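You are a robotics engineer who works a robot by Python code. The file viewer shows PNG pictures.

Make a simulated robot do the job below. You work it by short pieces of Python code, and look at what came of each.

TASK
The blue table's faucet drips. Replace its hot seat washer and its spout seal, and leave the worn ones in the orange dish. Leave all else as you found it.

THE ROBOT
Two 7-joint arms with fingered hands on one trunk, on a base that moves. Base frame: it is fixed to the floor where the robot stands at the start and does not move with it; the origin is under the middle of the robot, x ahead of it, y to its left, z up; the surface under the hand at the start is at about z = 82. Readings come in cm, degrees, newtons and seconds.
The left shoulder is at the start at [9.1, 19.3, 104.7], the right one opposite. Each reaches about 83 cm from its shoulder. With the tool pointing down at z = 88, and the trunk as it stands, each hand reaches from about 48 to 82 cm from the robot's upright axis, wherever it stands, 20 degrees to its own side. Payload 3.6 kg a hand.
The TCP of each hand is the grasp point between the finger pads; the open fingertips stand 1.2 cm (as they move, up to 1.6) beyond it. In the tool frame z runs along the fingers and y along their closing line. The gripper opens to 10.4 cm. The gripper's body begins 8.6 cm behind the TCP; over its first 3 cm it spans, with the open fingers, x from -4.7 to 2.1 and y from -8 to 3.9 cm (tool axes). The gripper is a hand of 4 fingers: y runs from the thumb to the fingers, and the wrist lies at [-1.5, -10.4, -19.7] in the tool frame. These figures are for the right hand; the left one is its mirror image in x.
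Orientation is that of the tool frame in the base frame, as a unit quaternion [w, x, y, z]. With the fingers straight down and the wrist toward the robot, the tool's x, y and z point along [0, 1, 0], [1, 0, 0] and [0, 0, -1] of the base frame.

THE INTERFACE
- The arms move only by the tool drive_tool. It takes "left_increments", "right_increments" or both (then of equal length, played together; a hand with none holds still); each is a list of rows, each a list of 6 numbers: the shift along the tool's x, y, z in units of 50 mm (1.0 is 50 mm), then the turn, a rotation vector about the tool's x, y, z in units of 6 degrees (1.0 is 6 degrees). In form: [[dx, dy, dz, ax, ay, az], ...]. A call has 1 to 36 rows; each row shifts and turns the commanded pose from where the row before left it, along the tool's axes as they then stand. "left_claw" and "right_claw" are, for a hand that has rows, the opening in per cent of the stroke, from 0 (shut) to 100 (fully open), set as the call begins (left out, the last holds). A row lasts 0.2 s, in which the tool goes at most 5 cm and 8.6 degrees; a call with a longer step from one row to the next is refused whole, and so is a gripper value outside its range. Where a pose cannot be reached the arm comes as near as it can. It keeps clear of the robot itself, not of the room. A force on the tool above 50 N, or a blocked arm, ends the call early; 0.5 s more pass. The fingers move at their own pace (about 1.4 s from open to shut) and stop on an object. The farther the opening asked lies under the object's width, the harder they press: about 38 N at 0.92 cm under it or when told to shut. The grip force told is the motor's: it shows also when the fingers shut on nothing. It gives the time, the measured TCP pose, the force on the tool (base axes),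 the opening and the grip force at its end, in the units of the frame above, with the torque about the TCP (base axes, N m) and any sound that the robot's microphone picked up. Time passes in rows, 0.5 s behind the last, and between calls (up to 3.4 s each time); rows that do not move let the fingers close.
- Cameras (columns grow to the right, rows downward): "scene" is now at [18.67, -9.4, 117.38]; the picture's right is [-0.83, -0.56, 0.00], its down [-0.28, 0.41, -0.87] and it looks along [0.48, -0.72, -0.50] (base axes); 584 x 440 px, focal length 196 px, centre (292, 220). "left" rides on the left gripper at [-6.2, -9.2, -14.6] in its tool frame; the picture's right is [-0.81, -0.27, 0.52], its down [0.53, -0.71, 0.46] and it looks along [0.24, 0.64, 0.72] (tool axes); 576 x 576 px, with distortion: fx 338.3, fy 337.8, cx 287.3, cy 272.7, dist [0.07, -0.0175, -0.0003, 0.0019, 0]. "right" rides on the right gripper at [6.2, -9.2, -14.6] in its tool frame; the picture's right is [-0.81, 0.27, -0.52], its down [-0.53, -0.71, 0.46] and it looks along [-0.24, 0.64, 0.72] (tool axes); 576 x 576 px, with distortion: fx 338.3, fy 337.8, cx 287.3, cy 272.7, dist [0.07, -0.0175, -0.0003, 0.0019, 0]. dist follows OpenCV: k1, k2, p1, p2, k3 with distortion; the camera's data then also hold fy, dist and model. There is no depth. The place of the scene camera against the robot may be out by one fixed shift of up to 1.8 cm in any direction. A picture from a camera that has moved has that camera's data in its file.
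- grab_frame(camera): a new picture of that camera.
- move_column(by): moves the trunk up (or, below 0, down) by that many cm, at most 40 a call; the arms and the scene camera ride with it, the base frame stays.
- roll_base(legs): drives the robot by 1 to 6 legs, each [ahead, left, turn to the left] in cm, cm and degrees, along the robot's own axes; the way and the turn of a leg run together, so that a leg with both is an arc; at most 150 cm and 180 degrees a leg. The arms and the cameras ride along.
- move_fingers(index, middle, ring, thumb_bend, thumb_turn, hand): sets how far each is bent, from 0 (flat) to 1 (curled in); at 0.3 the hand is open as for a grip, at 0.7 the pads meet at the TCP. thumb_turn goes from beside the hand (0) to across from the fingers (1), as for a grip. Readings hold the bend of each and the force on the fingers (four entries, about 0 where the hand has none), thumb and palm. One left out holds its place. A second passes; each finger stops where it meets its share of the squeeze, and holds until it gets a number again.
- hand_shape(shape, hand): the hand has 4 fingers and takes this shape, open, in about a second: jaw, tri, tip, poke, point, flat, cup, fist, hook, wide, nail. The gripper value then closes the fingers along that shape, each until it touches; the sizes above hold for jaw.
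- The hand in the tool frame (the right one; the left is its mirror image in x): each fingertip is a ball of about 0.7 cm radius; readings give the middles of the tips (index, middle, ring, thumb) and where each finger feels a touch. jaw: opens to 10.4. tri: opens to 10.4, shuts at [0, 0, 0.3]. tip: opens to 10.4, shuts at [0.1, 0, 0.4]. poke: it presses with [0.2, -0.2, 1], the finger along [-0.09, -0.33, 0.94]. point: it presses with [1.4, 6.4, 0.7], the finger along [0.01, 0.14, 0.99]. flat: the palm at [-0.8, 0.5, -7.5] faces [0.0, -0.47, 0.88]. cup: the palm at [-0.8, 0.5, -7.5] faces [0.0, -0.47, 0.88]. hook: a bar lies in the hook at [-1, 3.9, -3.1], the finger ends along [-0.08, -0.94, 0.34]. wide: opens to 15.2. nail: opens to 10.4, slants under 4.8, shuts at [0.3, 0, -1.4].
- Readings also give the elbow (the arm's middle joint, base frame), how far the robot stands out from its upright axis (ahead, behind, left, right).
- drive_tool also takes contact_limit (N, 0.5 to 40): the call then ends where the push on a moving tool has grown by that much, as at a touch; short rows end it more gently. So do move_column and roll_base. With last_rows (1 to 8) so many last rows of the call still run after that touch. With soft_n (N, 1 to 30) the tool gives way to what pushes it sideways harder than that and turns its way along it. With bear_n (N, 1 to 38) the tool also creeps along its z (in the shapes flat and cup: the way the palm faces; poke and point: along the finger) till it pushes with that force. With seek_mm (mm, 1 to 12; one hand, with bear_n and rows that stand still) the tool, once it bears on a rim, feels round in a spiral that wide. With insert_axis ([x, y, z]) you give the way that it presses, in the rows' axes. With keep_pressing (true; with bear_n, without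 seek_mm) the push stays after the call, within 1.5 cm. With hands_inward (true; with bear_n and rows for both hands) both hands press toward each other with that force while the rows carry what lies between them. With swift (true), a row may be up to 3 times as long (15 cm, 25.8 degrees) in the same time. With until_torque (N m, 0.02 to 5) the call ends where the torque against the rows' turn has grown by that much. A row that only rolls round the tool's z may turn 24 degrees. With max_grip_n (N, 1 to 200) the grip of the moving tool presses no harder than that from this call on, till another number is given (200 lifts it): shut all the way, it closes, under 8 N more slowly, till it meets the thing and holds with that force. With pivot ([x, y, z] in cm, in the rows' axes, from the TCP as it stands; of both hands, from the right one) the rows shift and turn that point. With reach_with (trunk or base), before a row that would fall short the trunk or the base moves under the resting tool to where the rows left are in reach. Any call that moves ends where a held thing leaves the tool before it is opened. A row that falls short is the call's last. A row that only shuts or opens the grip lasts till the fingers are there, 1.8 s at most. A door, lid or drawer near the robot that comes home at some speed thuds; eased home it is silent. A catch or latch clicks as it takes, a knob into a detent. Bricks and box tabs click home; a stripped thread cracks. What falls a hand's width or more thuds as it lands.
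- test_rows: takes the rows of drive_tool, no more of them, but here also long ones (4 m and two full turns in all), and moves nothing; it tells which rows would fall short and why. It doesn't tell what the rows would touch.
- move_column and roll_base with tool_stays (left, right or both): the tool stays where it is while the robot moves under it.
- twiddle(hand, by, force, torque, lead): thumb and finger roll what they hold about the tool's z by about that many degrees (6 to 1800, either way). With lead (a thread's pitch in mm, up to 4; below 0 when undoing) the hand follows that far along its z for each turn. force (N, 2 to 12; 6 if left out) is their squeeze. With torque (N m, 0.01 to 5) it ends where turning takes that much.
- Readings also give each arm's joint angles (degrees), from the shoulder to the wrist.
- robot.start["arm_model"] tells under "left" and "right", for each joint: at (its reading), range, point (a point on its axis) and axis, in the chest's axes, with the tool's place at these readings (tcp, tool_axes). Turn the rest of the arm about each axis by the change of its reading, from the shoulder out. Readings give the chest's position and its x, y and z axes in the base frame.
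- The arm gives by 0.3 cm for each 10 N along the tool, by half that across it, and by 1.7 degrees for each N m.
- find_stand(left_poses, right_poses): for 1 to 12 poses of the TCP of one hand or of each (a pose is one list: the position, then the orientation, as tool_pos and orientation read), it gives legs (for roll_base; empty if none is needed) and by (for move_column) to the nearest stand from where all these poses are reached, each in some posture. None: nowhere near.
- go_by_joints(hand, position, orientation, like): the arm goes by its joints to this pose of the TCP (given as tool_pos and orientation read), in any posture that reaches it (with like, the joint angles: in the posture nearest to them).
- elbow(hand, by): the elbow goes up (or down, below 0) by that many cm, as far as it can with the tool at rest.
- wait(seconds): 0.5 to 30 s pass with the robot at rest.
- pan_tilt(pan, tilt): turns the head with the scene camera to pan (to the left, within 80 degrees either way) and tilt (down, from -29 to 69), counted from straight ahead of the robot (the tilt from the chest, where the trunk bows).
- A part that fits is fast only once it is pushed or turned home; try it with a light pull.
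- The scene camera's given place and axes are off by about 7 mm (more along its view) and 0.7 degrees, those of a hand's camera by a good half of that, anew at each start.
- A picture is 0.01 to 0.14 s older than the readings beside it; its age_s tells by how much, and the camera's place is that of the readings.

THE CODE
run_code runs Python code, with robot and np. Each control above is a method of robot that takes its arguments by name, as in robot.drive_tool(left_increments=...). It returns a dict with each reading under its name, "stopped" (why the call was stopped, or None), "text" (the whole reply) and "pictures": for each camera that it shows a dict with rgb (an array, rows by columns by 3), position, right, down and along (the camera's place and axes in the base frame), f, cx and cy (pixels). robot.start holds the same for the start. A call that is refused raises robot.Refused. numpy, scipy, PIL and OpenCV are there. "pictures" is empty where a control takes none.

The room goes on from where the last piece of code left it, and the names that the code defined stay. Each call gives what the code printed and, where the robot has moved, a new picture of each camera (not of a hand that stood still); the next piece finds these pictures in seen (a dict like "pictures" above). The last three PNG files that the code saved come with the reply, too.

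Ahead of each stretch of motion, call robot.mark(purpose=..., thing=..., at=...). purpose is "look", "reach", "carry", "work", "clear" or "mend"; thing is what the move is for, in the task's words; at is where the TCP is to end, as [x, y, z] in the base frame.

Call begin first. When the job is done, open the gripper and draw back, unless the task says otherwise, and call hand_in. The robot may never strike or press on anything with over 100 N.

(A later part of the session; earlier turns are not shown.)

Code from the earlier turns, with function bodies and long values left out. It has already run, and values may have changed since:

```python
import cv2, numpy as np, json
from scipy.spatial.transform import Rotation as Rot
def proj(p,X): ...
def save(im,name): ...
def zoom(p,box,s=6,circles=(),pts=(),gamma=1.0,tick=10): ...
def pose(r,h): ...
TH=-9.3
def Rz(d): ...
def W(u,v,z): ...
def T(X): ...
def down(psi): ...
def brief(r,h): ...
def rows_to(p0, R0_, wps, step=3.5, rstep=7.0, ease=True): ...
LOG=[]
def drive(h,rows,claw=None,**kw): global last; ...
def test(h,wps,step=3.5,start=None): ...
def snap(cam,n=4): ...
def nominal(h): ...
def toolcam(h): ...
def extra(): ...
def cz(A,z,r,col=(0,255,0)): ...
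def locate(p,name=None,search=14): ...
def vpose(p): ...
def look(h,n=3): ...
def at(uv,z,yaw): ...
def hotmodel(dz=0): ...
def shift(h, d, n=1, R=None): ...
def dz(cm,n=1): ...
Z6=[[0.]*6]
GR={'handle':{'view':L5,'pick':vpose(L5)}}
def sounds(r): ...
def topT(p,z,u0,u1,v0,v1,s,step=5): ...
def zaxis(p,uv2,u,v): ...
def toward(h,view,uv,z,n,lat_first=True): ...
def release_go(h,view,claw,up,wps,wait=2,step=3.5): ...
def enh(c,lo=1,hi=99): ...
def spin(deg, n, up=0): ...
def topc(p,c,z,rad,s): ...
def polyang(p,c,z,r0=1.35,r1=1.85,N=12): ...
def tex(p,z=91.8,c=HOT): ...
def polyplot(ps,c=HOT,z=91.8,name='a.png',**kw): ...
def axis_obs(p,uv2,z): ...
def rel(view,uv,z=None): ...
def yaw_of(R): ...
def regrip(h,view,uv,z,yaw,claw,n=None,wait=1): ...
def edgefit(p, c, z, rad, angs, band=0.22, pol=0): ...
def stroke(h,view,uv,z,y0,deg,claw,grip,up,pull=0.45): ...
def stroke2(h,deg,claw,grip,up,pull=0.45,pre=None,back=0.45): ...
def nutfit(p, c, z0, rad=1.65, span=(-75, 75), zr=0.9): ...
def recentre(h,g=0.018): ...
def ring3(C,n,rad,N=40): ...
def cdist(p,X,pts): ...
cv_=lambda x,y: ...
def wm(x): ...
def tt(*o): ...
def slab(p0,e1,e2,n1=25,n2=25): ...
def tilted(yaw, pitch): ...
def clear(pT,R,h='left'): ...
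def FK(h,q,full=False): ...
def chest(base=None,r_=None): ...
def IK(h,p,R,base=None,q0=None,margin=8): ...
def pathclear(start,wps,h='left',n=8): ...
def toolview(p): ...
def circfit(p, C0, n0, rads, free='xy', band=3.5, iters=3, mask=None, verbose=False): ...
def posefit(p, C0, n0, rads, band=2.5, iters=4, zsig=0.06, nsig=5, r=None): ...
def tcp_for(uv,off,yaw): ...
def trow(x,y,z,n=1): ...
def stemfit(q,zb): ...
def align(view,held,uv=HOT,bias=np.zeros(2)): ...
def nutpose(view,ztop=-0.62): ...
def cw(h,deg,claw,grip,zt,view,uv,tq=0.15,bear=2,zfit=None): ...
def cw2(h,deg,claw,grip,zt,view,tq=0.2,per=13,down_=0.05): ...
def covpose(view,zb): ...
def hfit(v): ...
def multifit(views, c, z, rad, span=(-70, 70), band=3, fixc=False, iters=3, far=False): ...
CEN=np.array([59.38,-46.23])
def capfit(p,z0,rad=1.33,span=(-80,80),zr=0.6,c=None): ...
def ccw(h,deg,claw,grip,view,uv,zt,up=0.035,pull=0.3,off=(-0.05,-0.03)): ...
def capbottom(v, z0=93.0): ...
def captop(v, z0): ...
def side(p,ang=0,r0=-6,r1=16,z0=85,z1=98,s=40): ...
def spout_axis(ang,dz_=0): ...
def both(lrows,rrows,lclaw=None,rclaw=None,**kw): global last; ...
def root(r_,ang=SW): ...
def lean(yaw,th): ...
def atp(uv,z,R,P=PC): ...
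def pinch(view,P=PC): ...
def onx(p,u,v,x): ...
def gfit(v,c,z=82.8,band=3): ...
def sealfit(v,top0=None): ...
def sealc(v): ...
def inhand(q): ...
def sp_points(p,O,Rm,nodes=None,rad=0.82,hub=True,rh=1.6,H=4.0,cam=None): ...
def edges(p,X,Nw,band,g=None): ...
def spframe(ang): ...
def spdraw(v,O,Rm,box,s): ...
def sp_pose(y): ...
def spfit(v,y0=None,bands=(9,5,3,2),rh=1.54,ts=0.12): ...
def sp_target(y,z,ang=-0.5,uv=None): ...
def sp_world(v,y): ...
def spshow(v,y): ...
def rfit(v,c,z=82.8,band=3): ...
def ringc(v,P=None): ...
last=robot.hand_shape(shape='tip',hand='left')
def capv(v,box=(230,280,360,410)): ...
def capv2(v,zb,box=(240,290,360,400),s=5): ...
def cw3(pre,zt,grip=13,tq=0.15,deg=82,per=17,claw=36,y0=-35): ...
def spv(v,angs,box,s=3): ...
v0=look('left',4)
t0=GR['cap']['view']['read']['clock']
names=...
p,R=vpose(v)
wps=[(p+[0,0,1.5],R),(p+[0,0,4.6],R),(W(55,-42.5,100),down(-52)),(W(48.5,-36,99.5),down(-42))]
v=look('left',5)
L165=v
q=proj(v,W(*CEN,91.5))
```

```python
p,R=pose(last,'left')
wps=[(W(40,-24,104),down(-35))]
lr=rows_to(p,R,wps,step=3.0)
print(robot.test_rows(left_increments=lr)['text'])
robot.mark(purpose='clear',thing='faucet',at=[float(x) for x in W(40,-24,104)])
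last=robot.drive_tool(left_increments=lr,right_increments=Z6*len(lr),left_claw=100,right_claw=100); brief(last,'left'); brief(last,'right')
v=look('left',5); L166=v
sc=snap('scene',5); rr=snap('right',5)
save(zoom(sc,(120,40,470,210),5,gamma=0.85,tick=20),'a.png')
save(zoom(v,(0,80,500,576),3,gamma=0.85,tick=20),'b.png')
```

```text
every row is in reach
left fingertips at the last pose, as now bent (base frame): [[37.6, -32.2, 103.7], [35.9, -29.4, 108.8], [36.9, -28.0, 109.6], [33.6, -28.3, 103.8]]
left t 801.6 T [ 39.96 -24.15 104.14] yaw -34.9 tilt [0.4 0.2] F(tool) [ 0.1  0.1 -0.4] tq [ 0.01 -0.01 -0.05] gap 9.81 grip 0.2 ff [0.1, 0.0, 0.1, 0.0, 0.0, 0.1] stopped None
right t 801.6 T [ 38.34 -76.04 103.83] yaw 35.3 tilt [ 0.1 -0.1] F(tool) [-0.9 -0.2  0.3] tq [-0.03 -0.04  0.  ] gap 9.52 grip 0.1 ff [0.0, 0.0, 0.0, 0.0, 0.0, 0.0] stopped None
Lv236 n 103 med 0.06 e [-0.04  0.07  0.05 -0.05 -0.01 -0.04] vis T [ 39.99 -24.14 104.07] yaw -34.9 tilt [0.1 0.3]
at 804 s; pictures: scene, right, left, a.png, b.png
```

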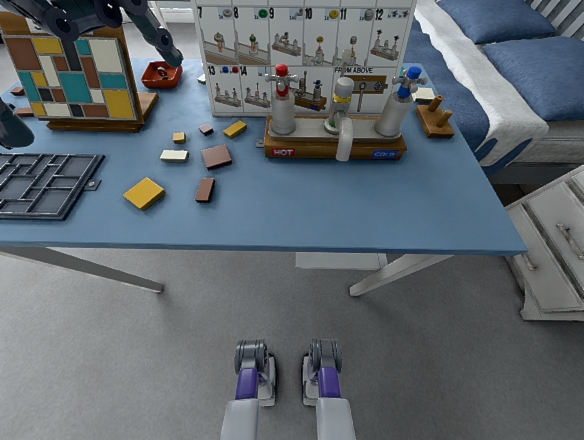

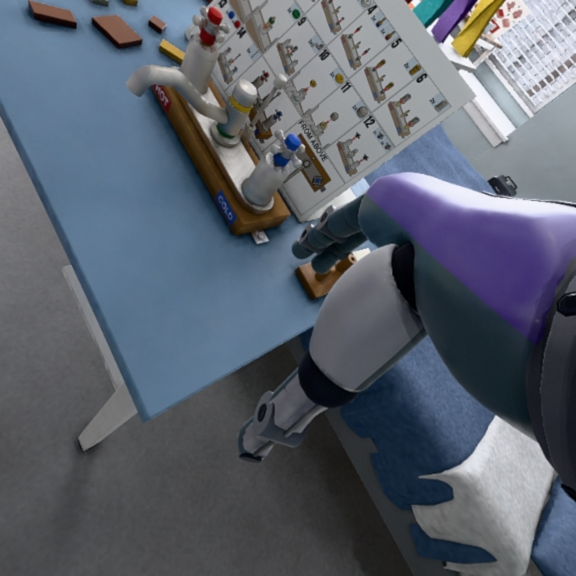

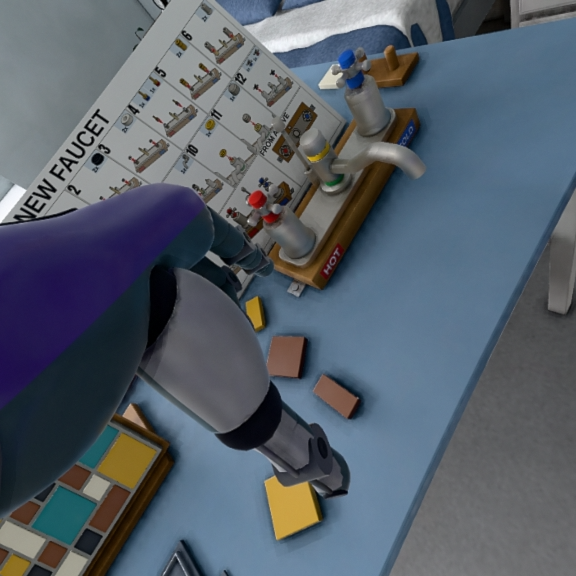

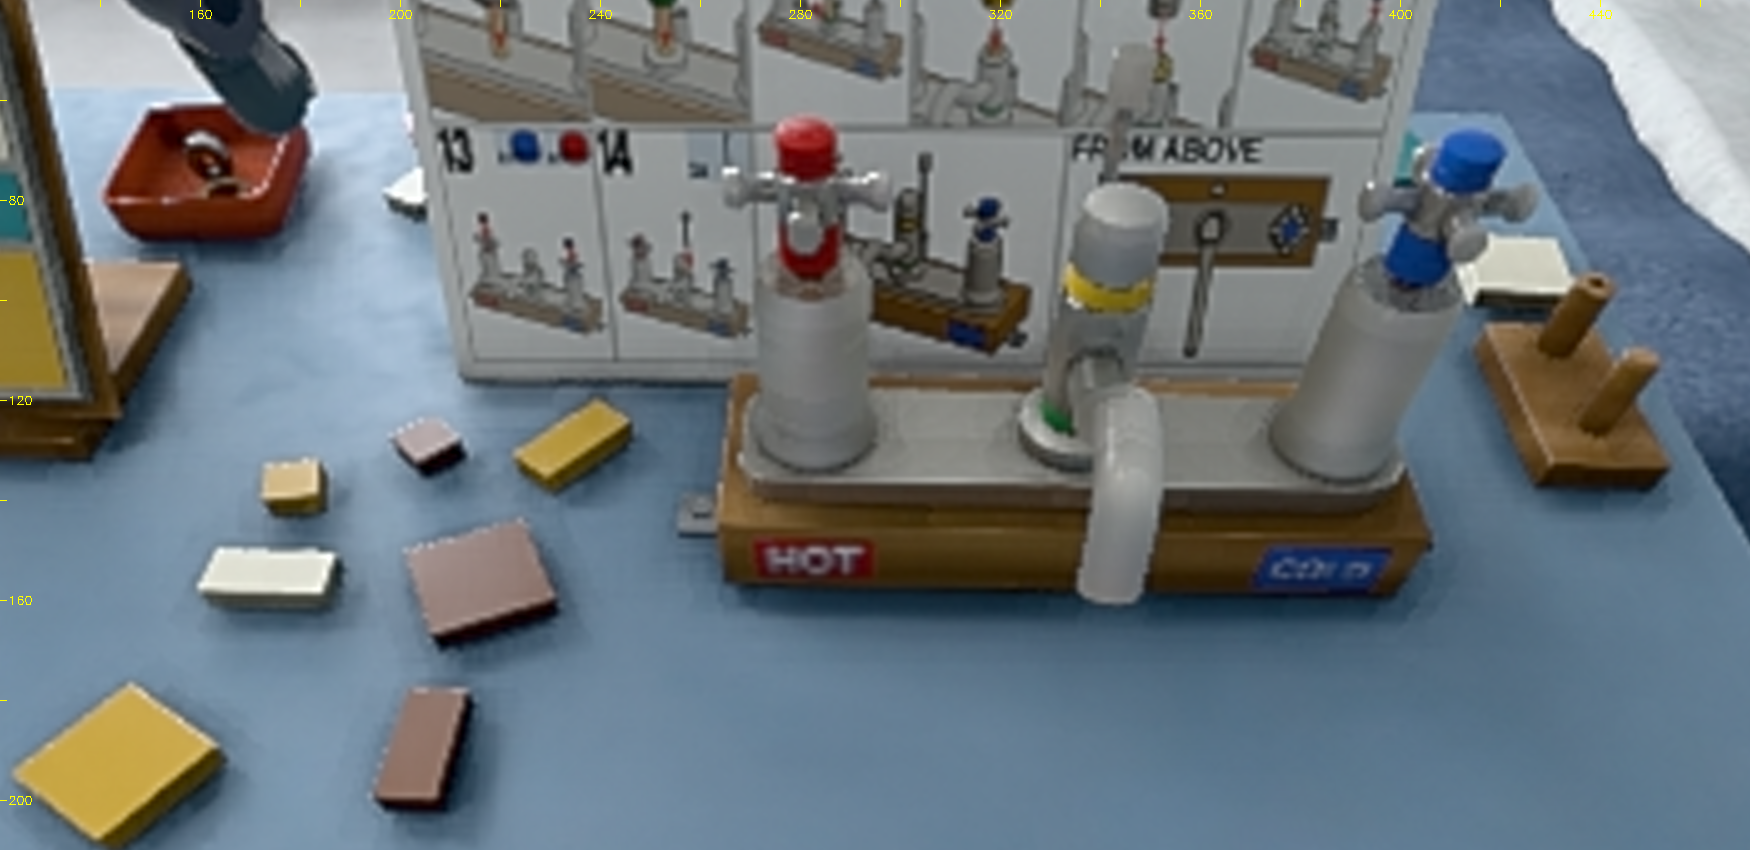

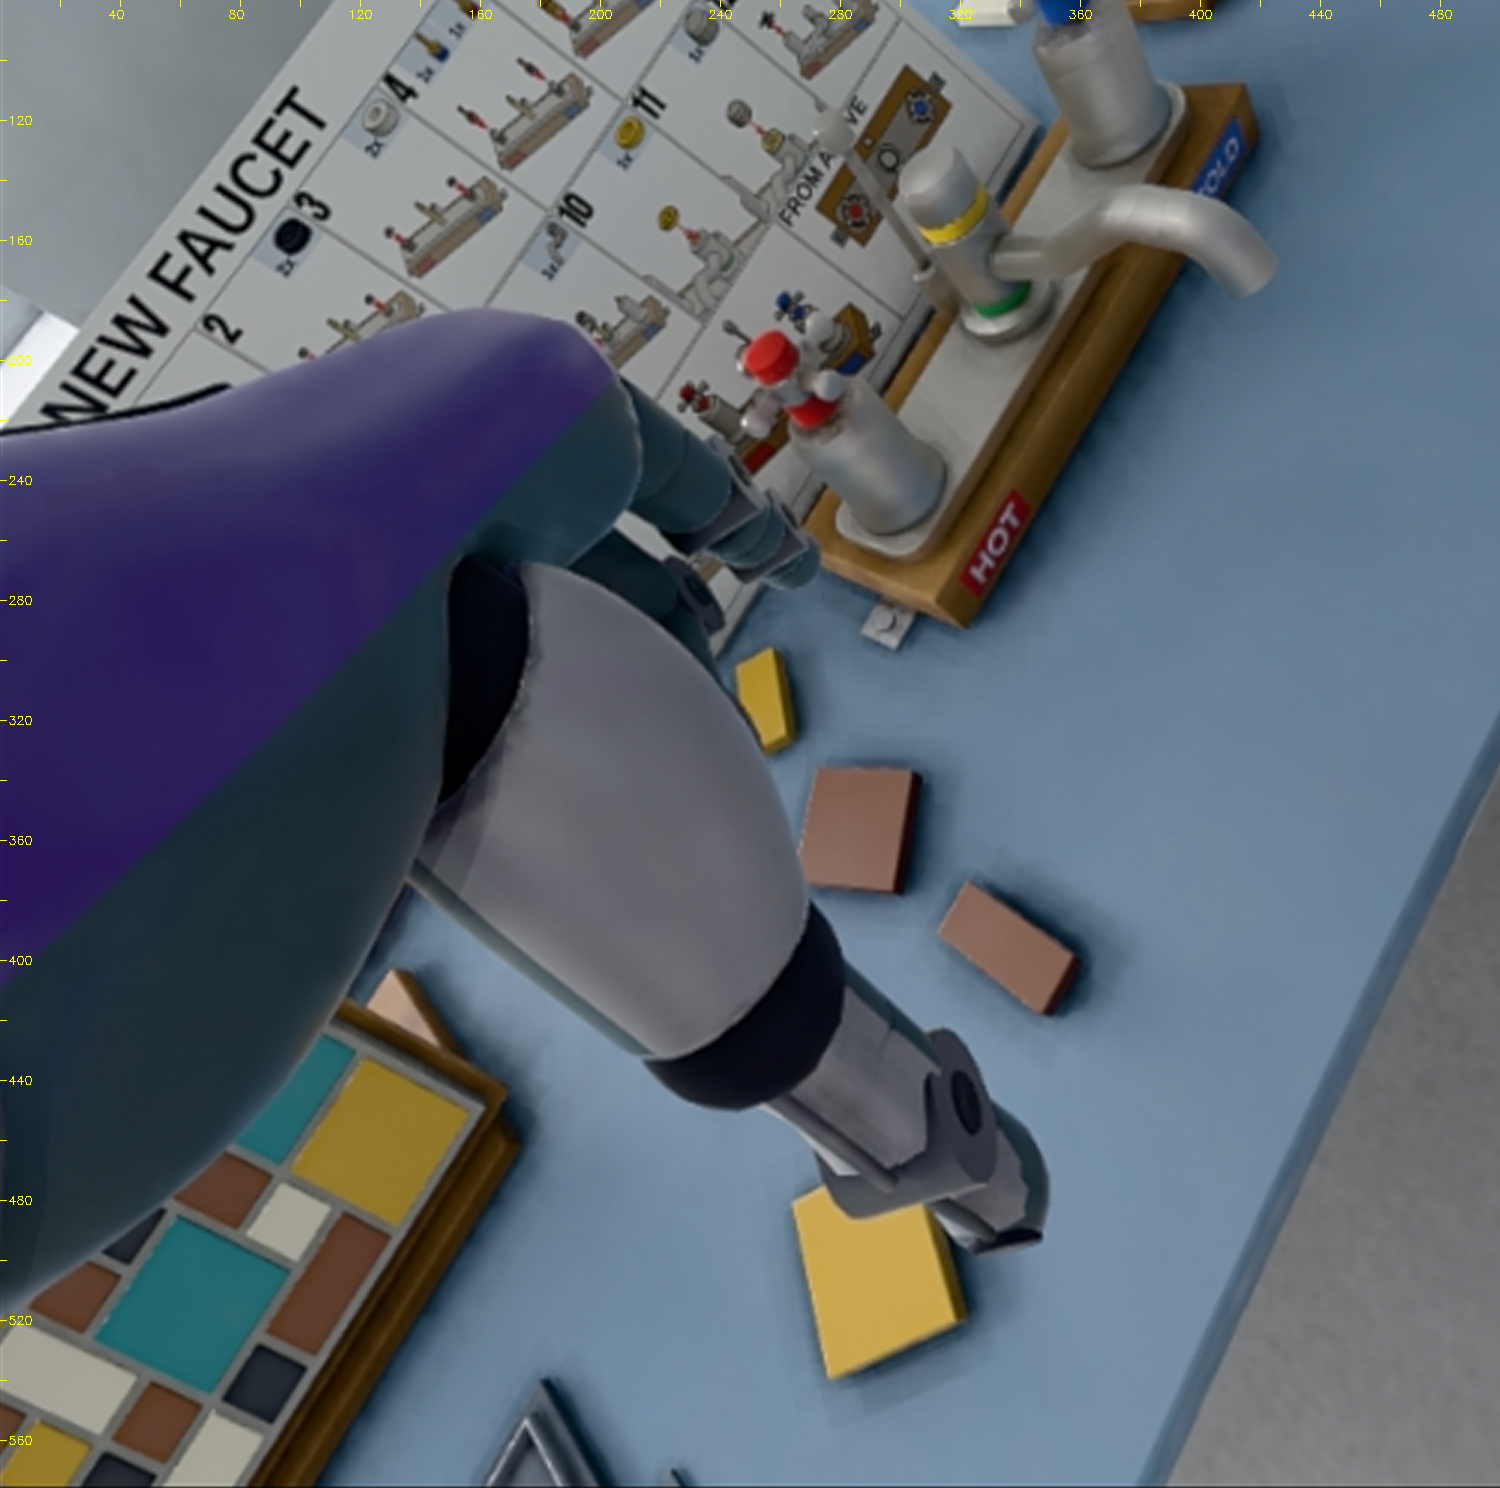

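```python
a=zoom(L165,(0,486,90,576),8,gamma=0.7)
q=proj(v,W(61,-42,94)); 
b=zoom(v,(q[0]-60,q[1]-60,q[0]+60,q[1]+60),6,circles=[(W(63.44,-46.28,96.9),0.7),(W(59.5,-36.07,96.5),1.05),(W(*CEN,94.74),1.3)],gamma=0.8)
save(np.hstack([a,b]),'a.png')
# earliest left views that show the tiles, warped onto the table plane beside the present one
def top(p,u=(36,80),vv=(-75,5),z=82.5,s=10):
    U,Vv=np.meshgrid(np.arange(u[1],u[0],-1/s),np.arange(vv[1],vv[0],-1/s),indexing='ij')
    X=np.stack([U,Vv,np.full(U.shape,z)],-1).reshape(-1,3)
    Xw=np.array(W(0,0,0))+X@Rz(TH).T
    uv=proj(p,Xw).astype(np.float32).reshape(U.shape+(2,))
    return cv2.remap(p['rgb'].astype(np.uint8),uv[...,0],uv[...,1],cv2.INTER_LINEAR)
olds=sorted([(x['read']['clock'],k) for k,x in globals().items() if isinstance(x,dict) and x.get('cam')=='scene' and 'read' in x])
print(olds[:8])
if olds:
    k=olds[min(2,len(olds)-1)][1]
    save(np.vstack([np.hstack([top(globals()[olds[0][1]]),top(globals()[k])]),np.hstack([top(sc),top(v)])]),'b.png')
```

```text
[(0.0, 'S0'), (5.8, 'S2'), (8.8, 'S3'), (50.8, 'Sx'), (171.5, 'S4'), (206.2, 'S5'), (217.4, 'S6'), (235.5, 'S7')]
at 804 s; pictures: a.png, b.png
```

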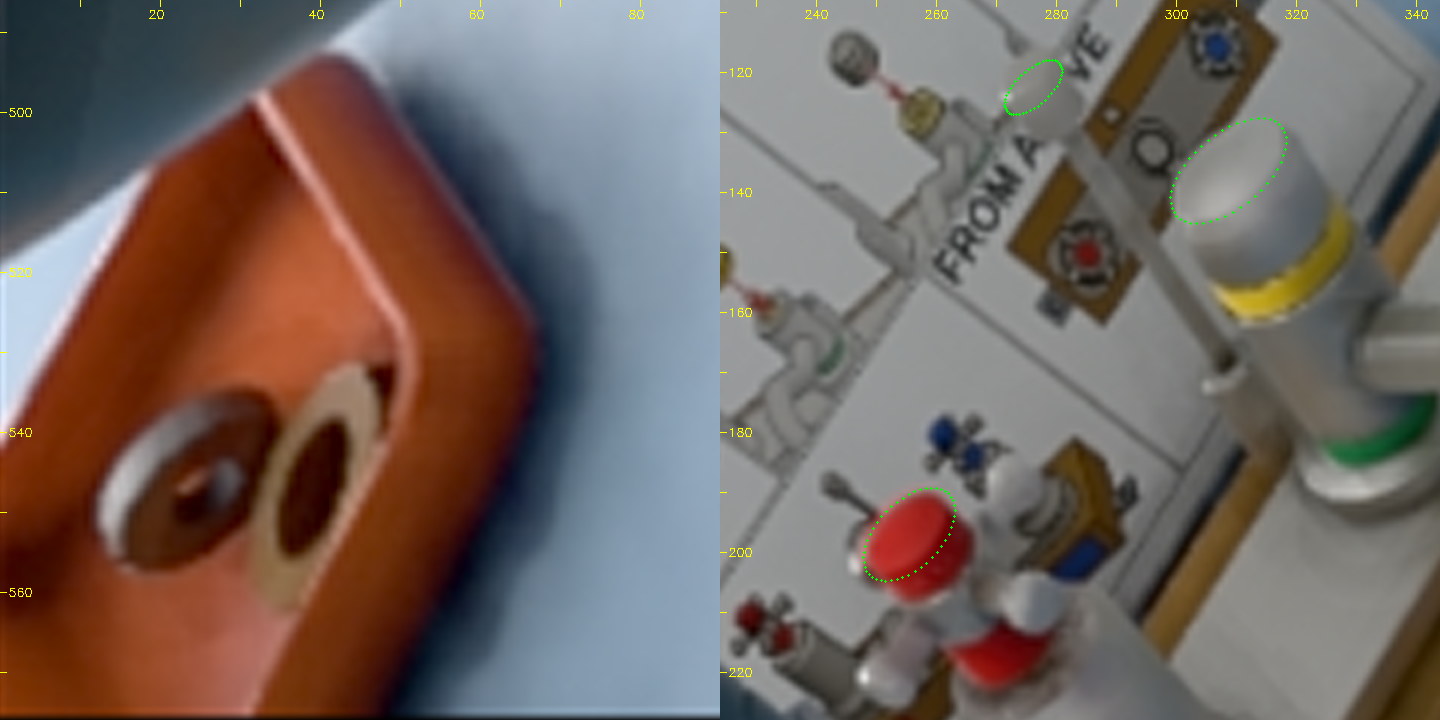

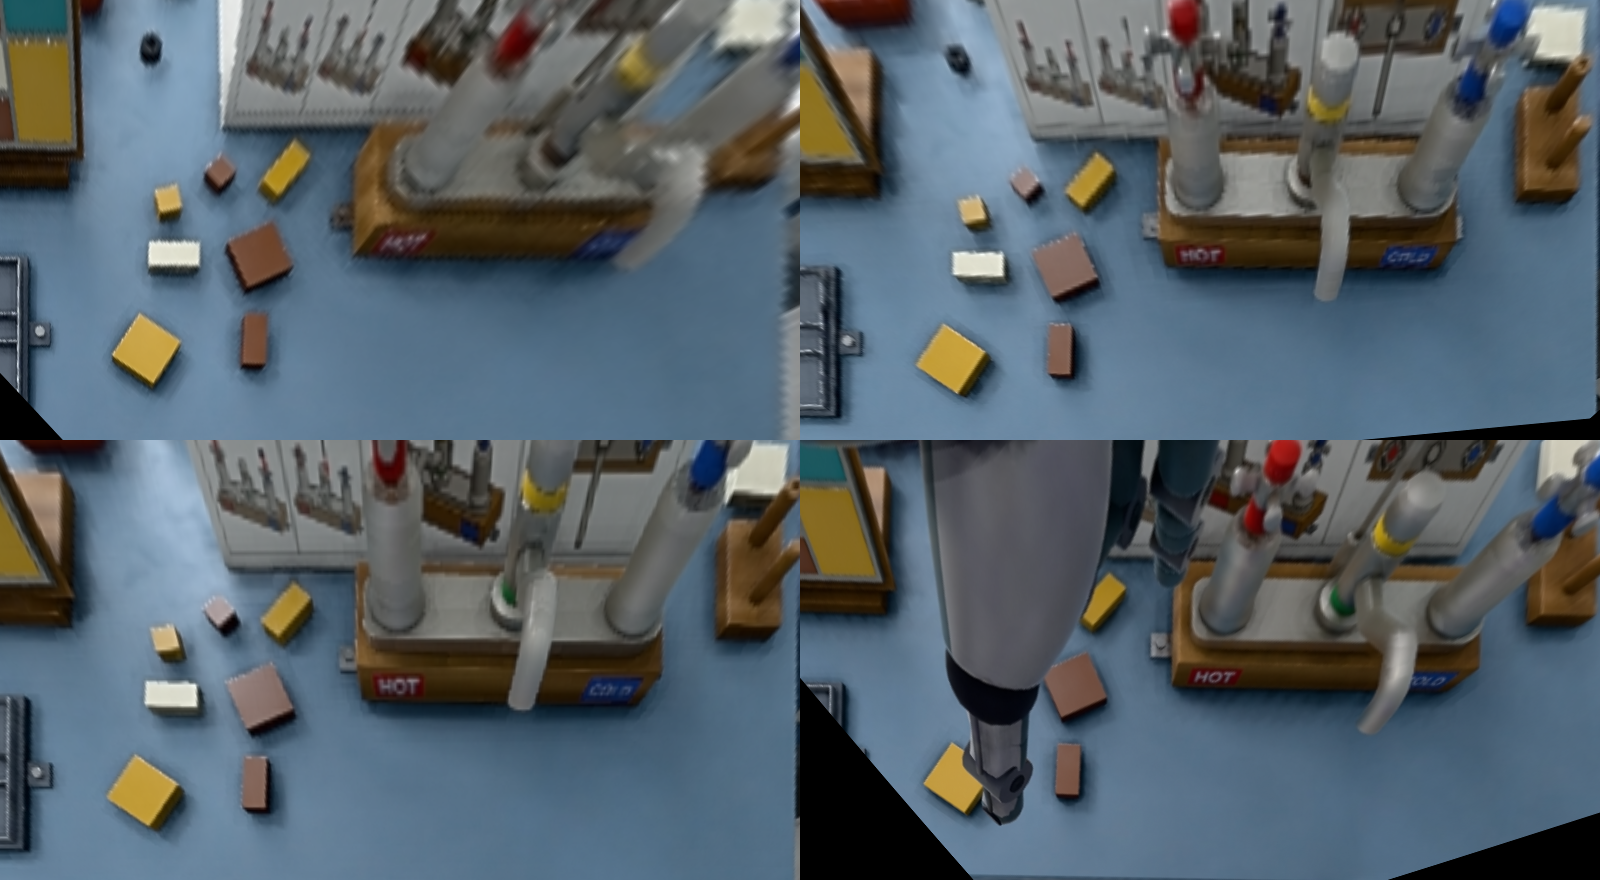

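Request:
hand_in()

```text
Handed in.
```

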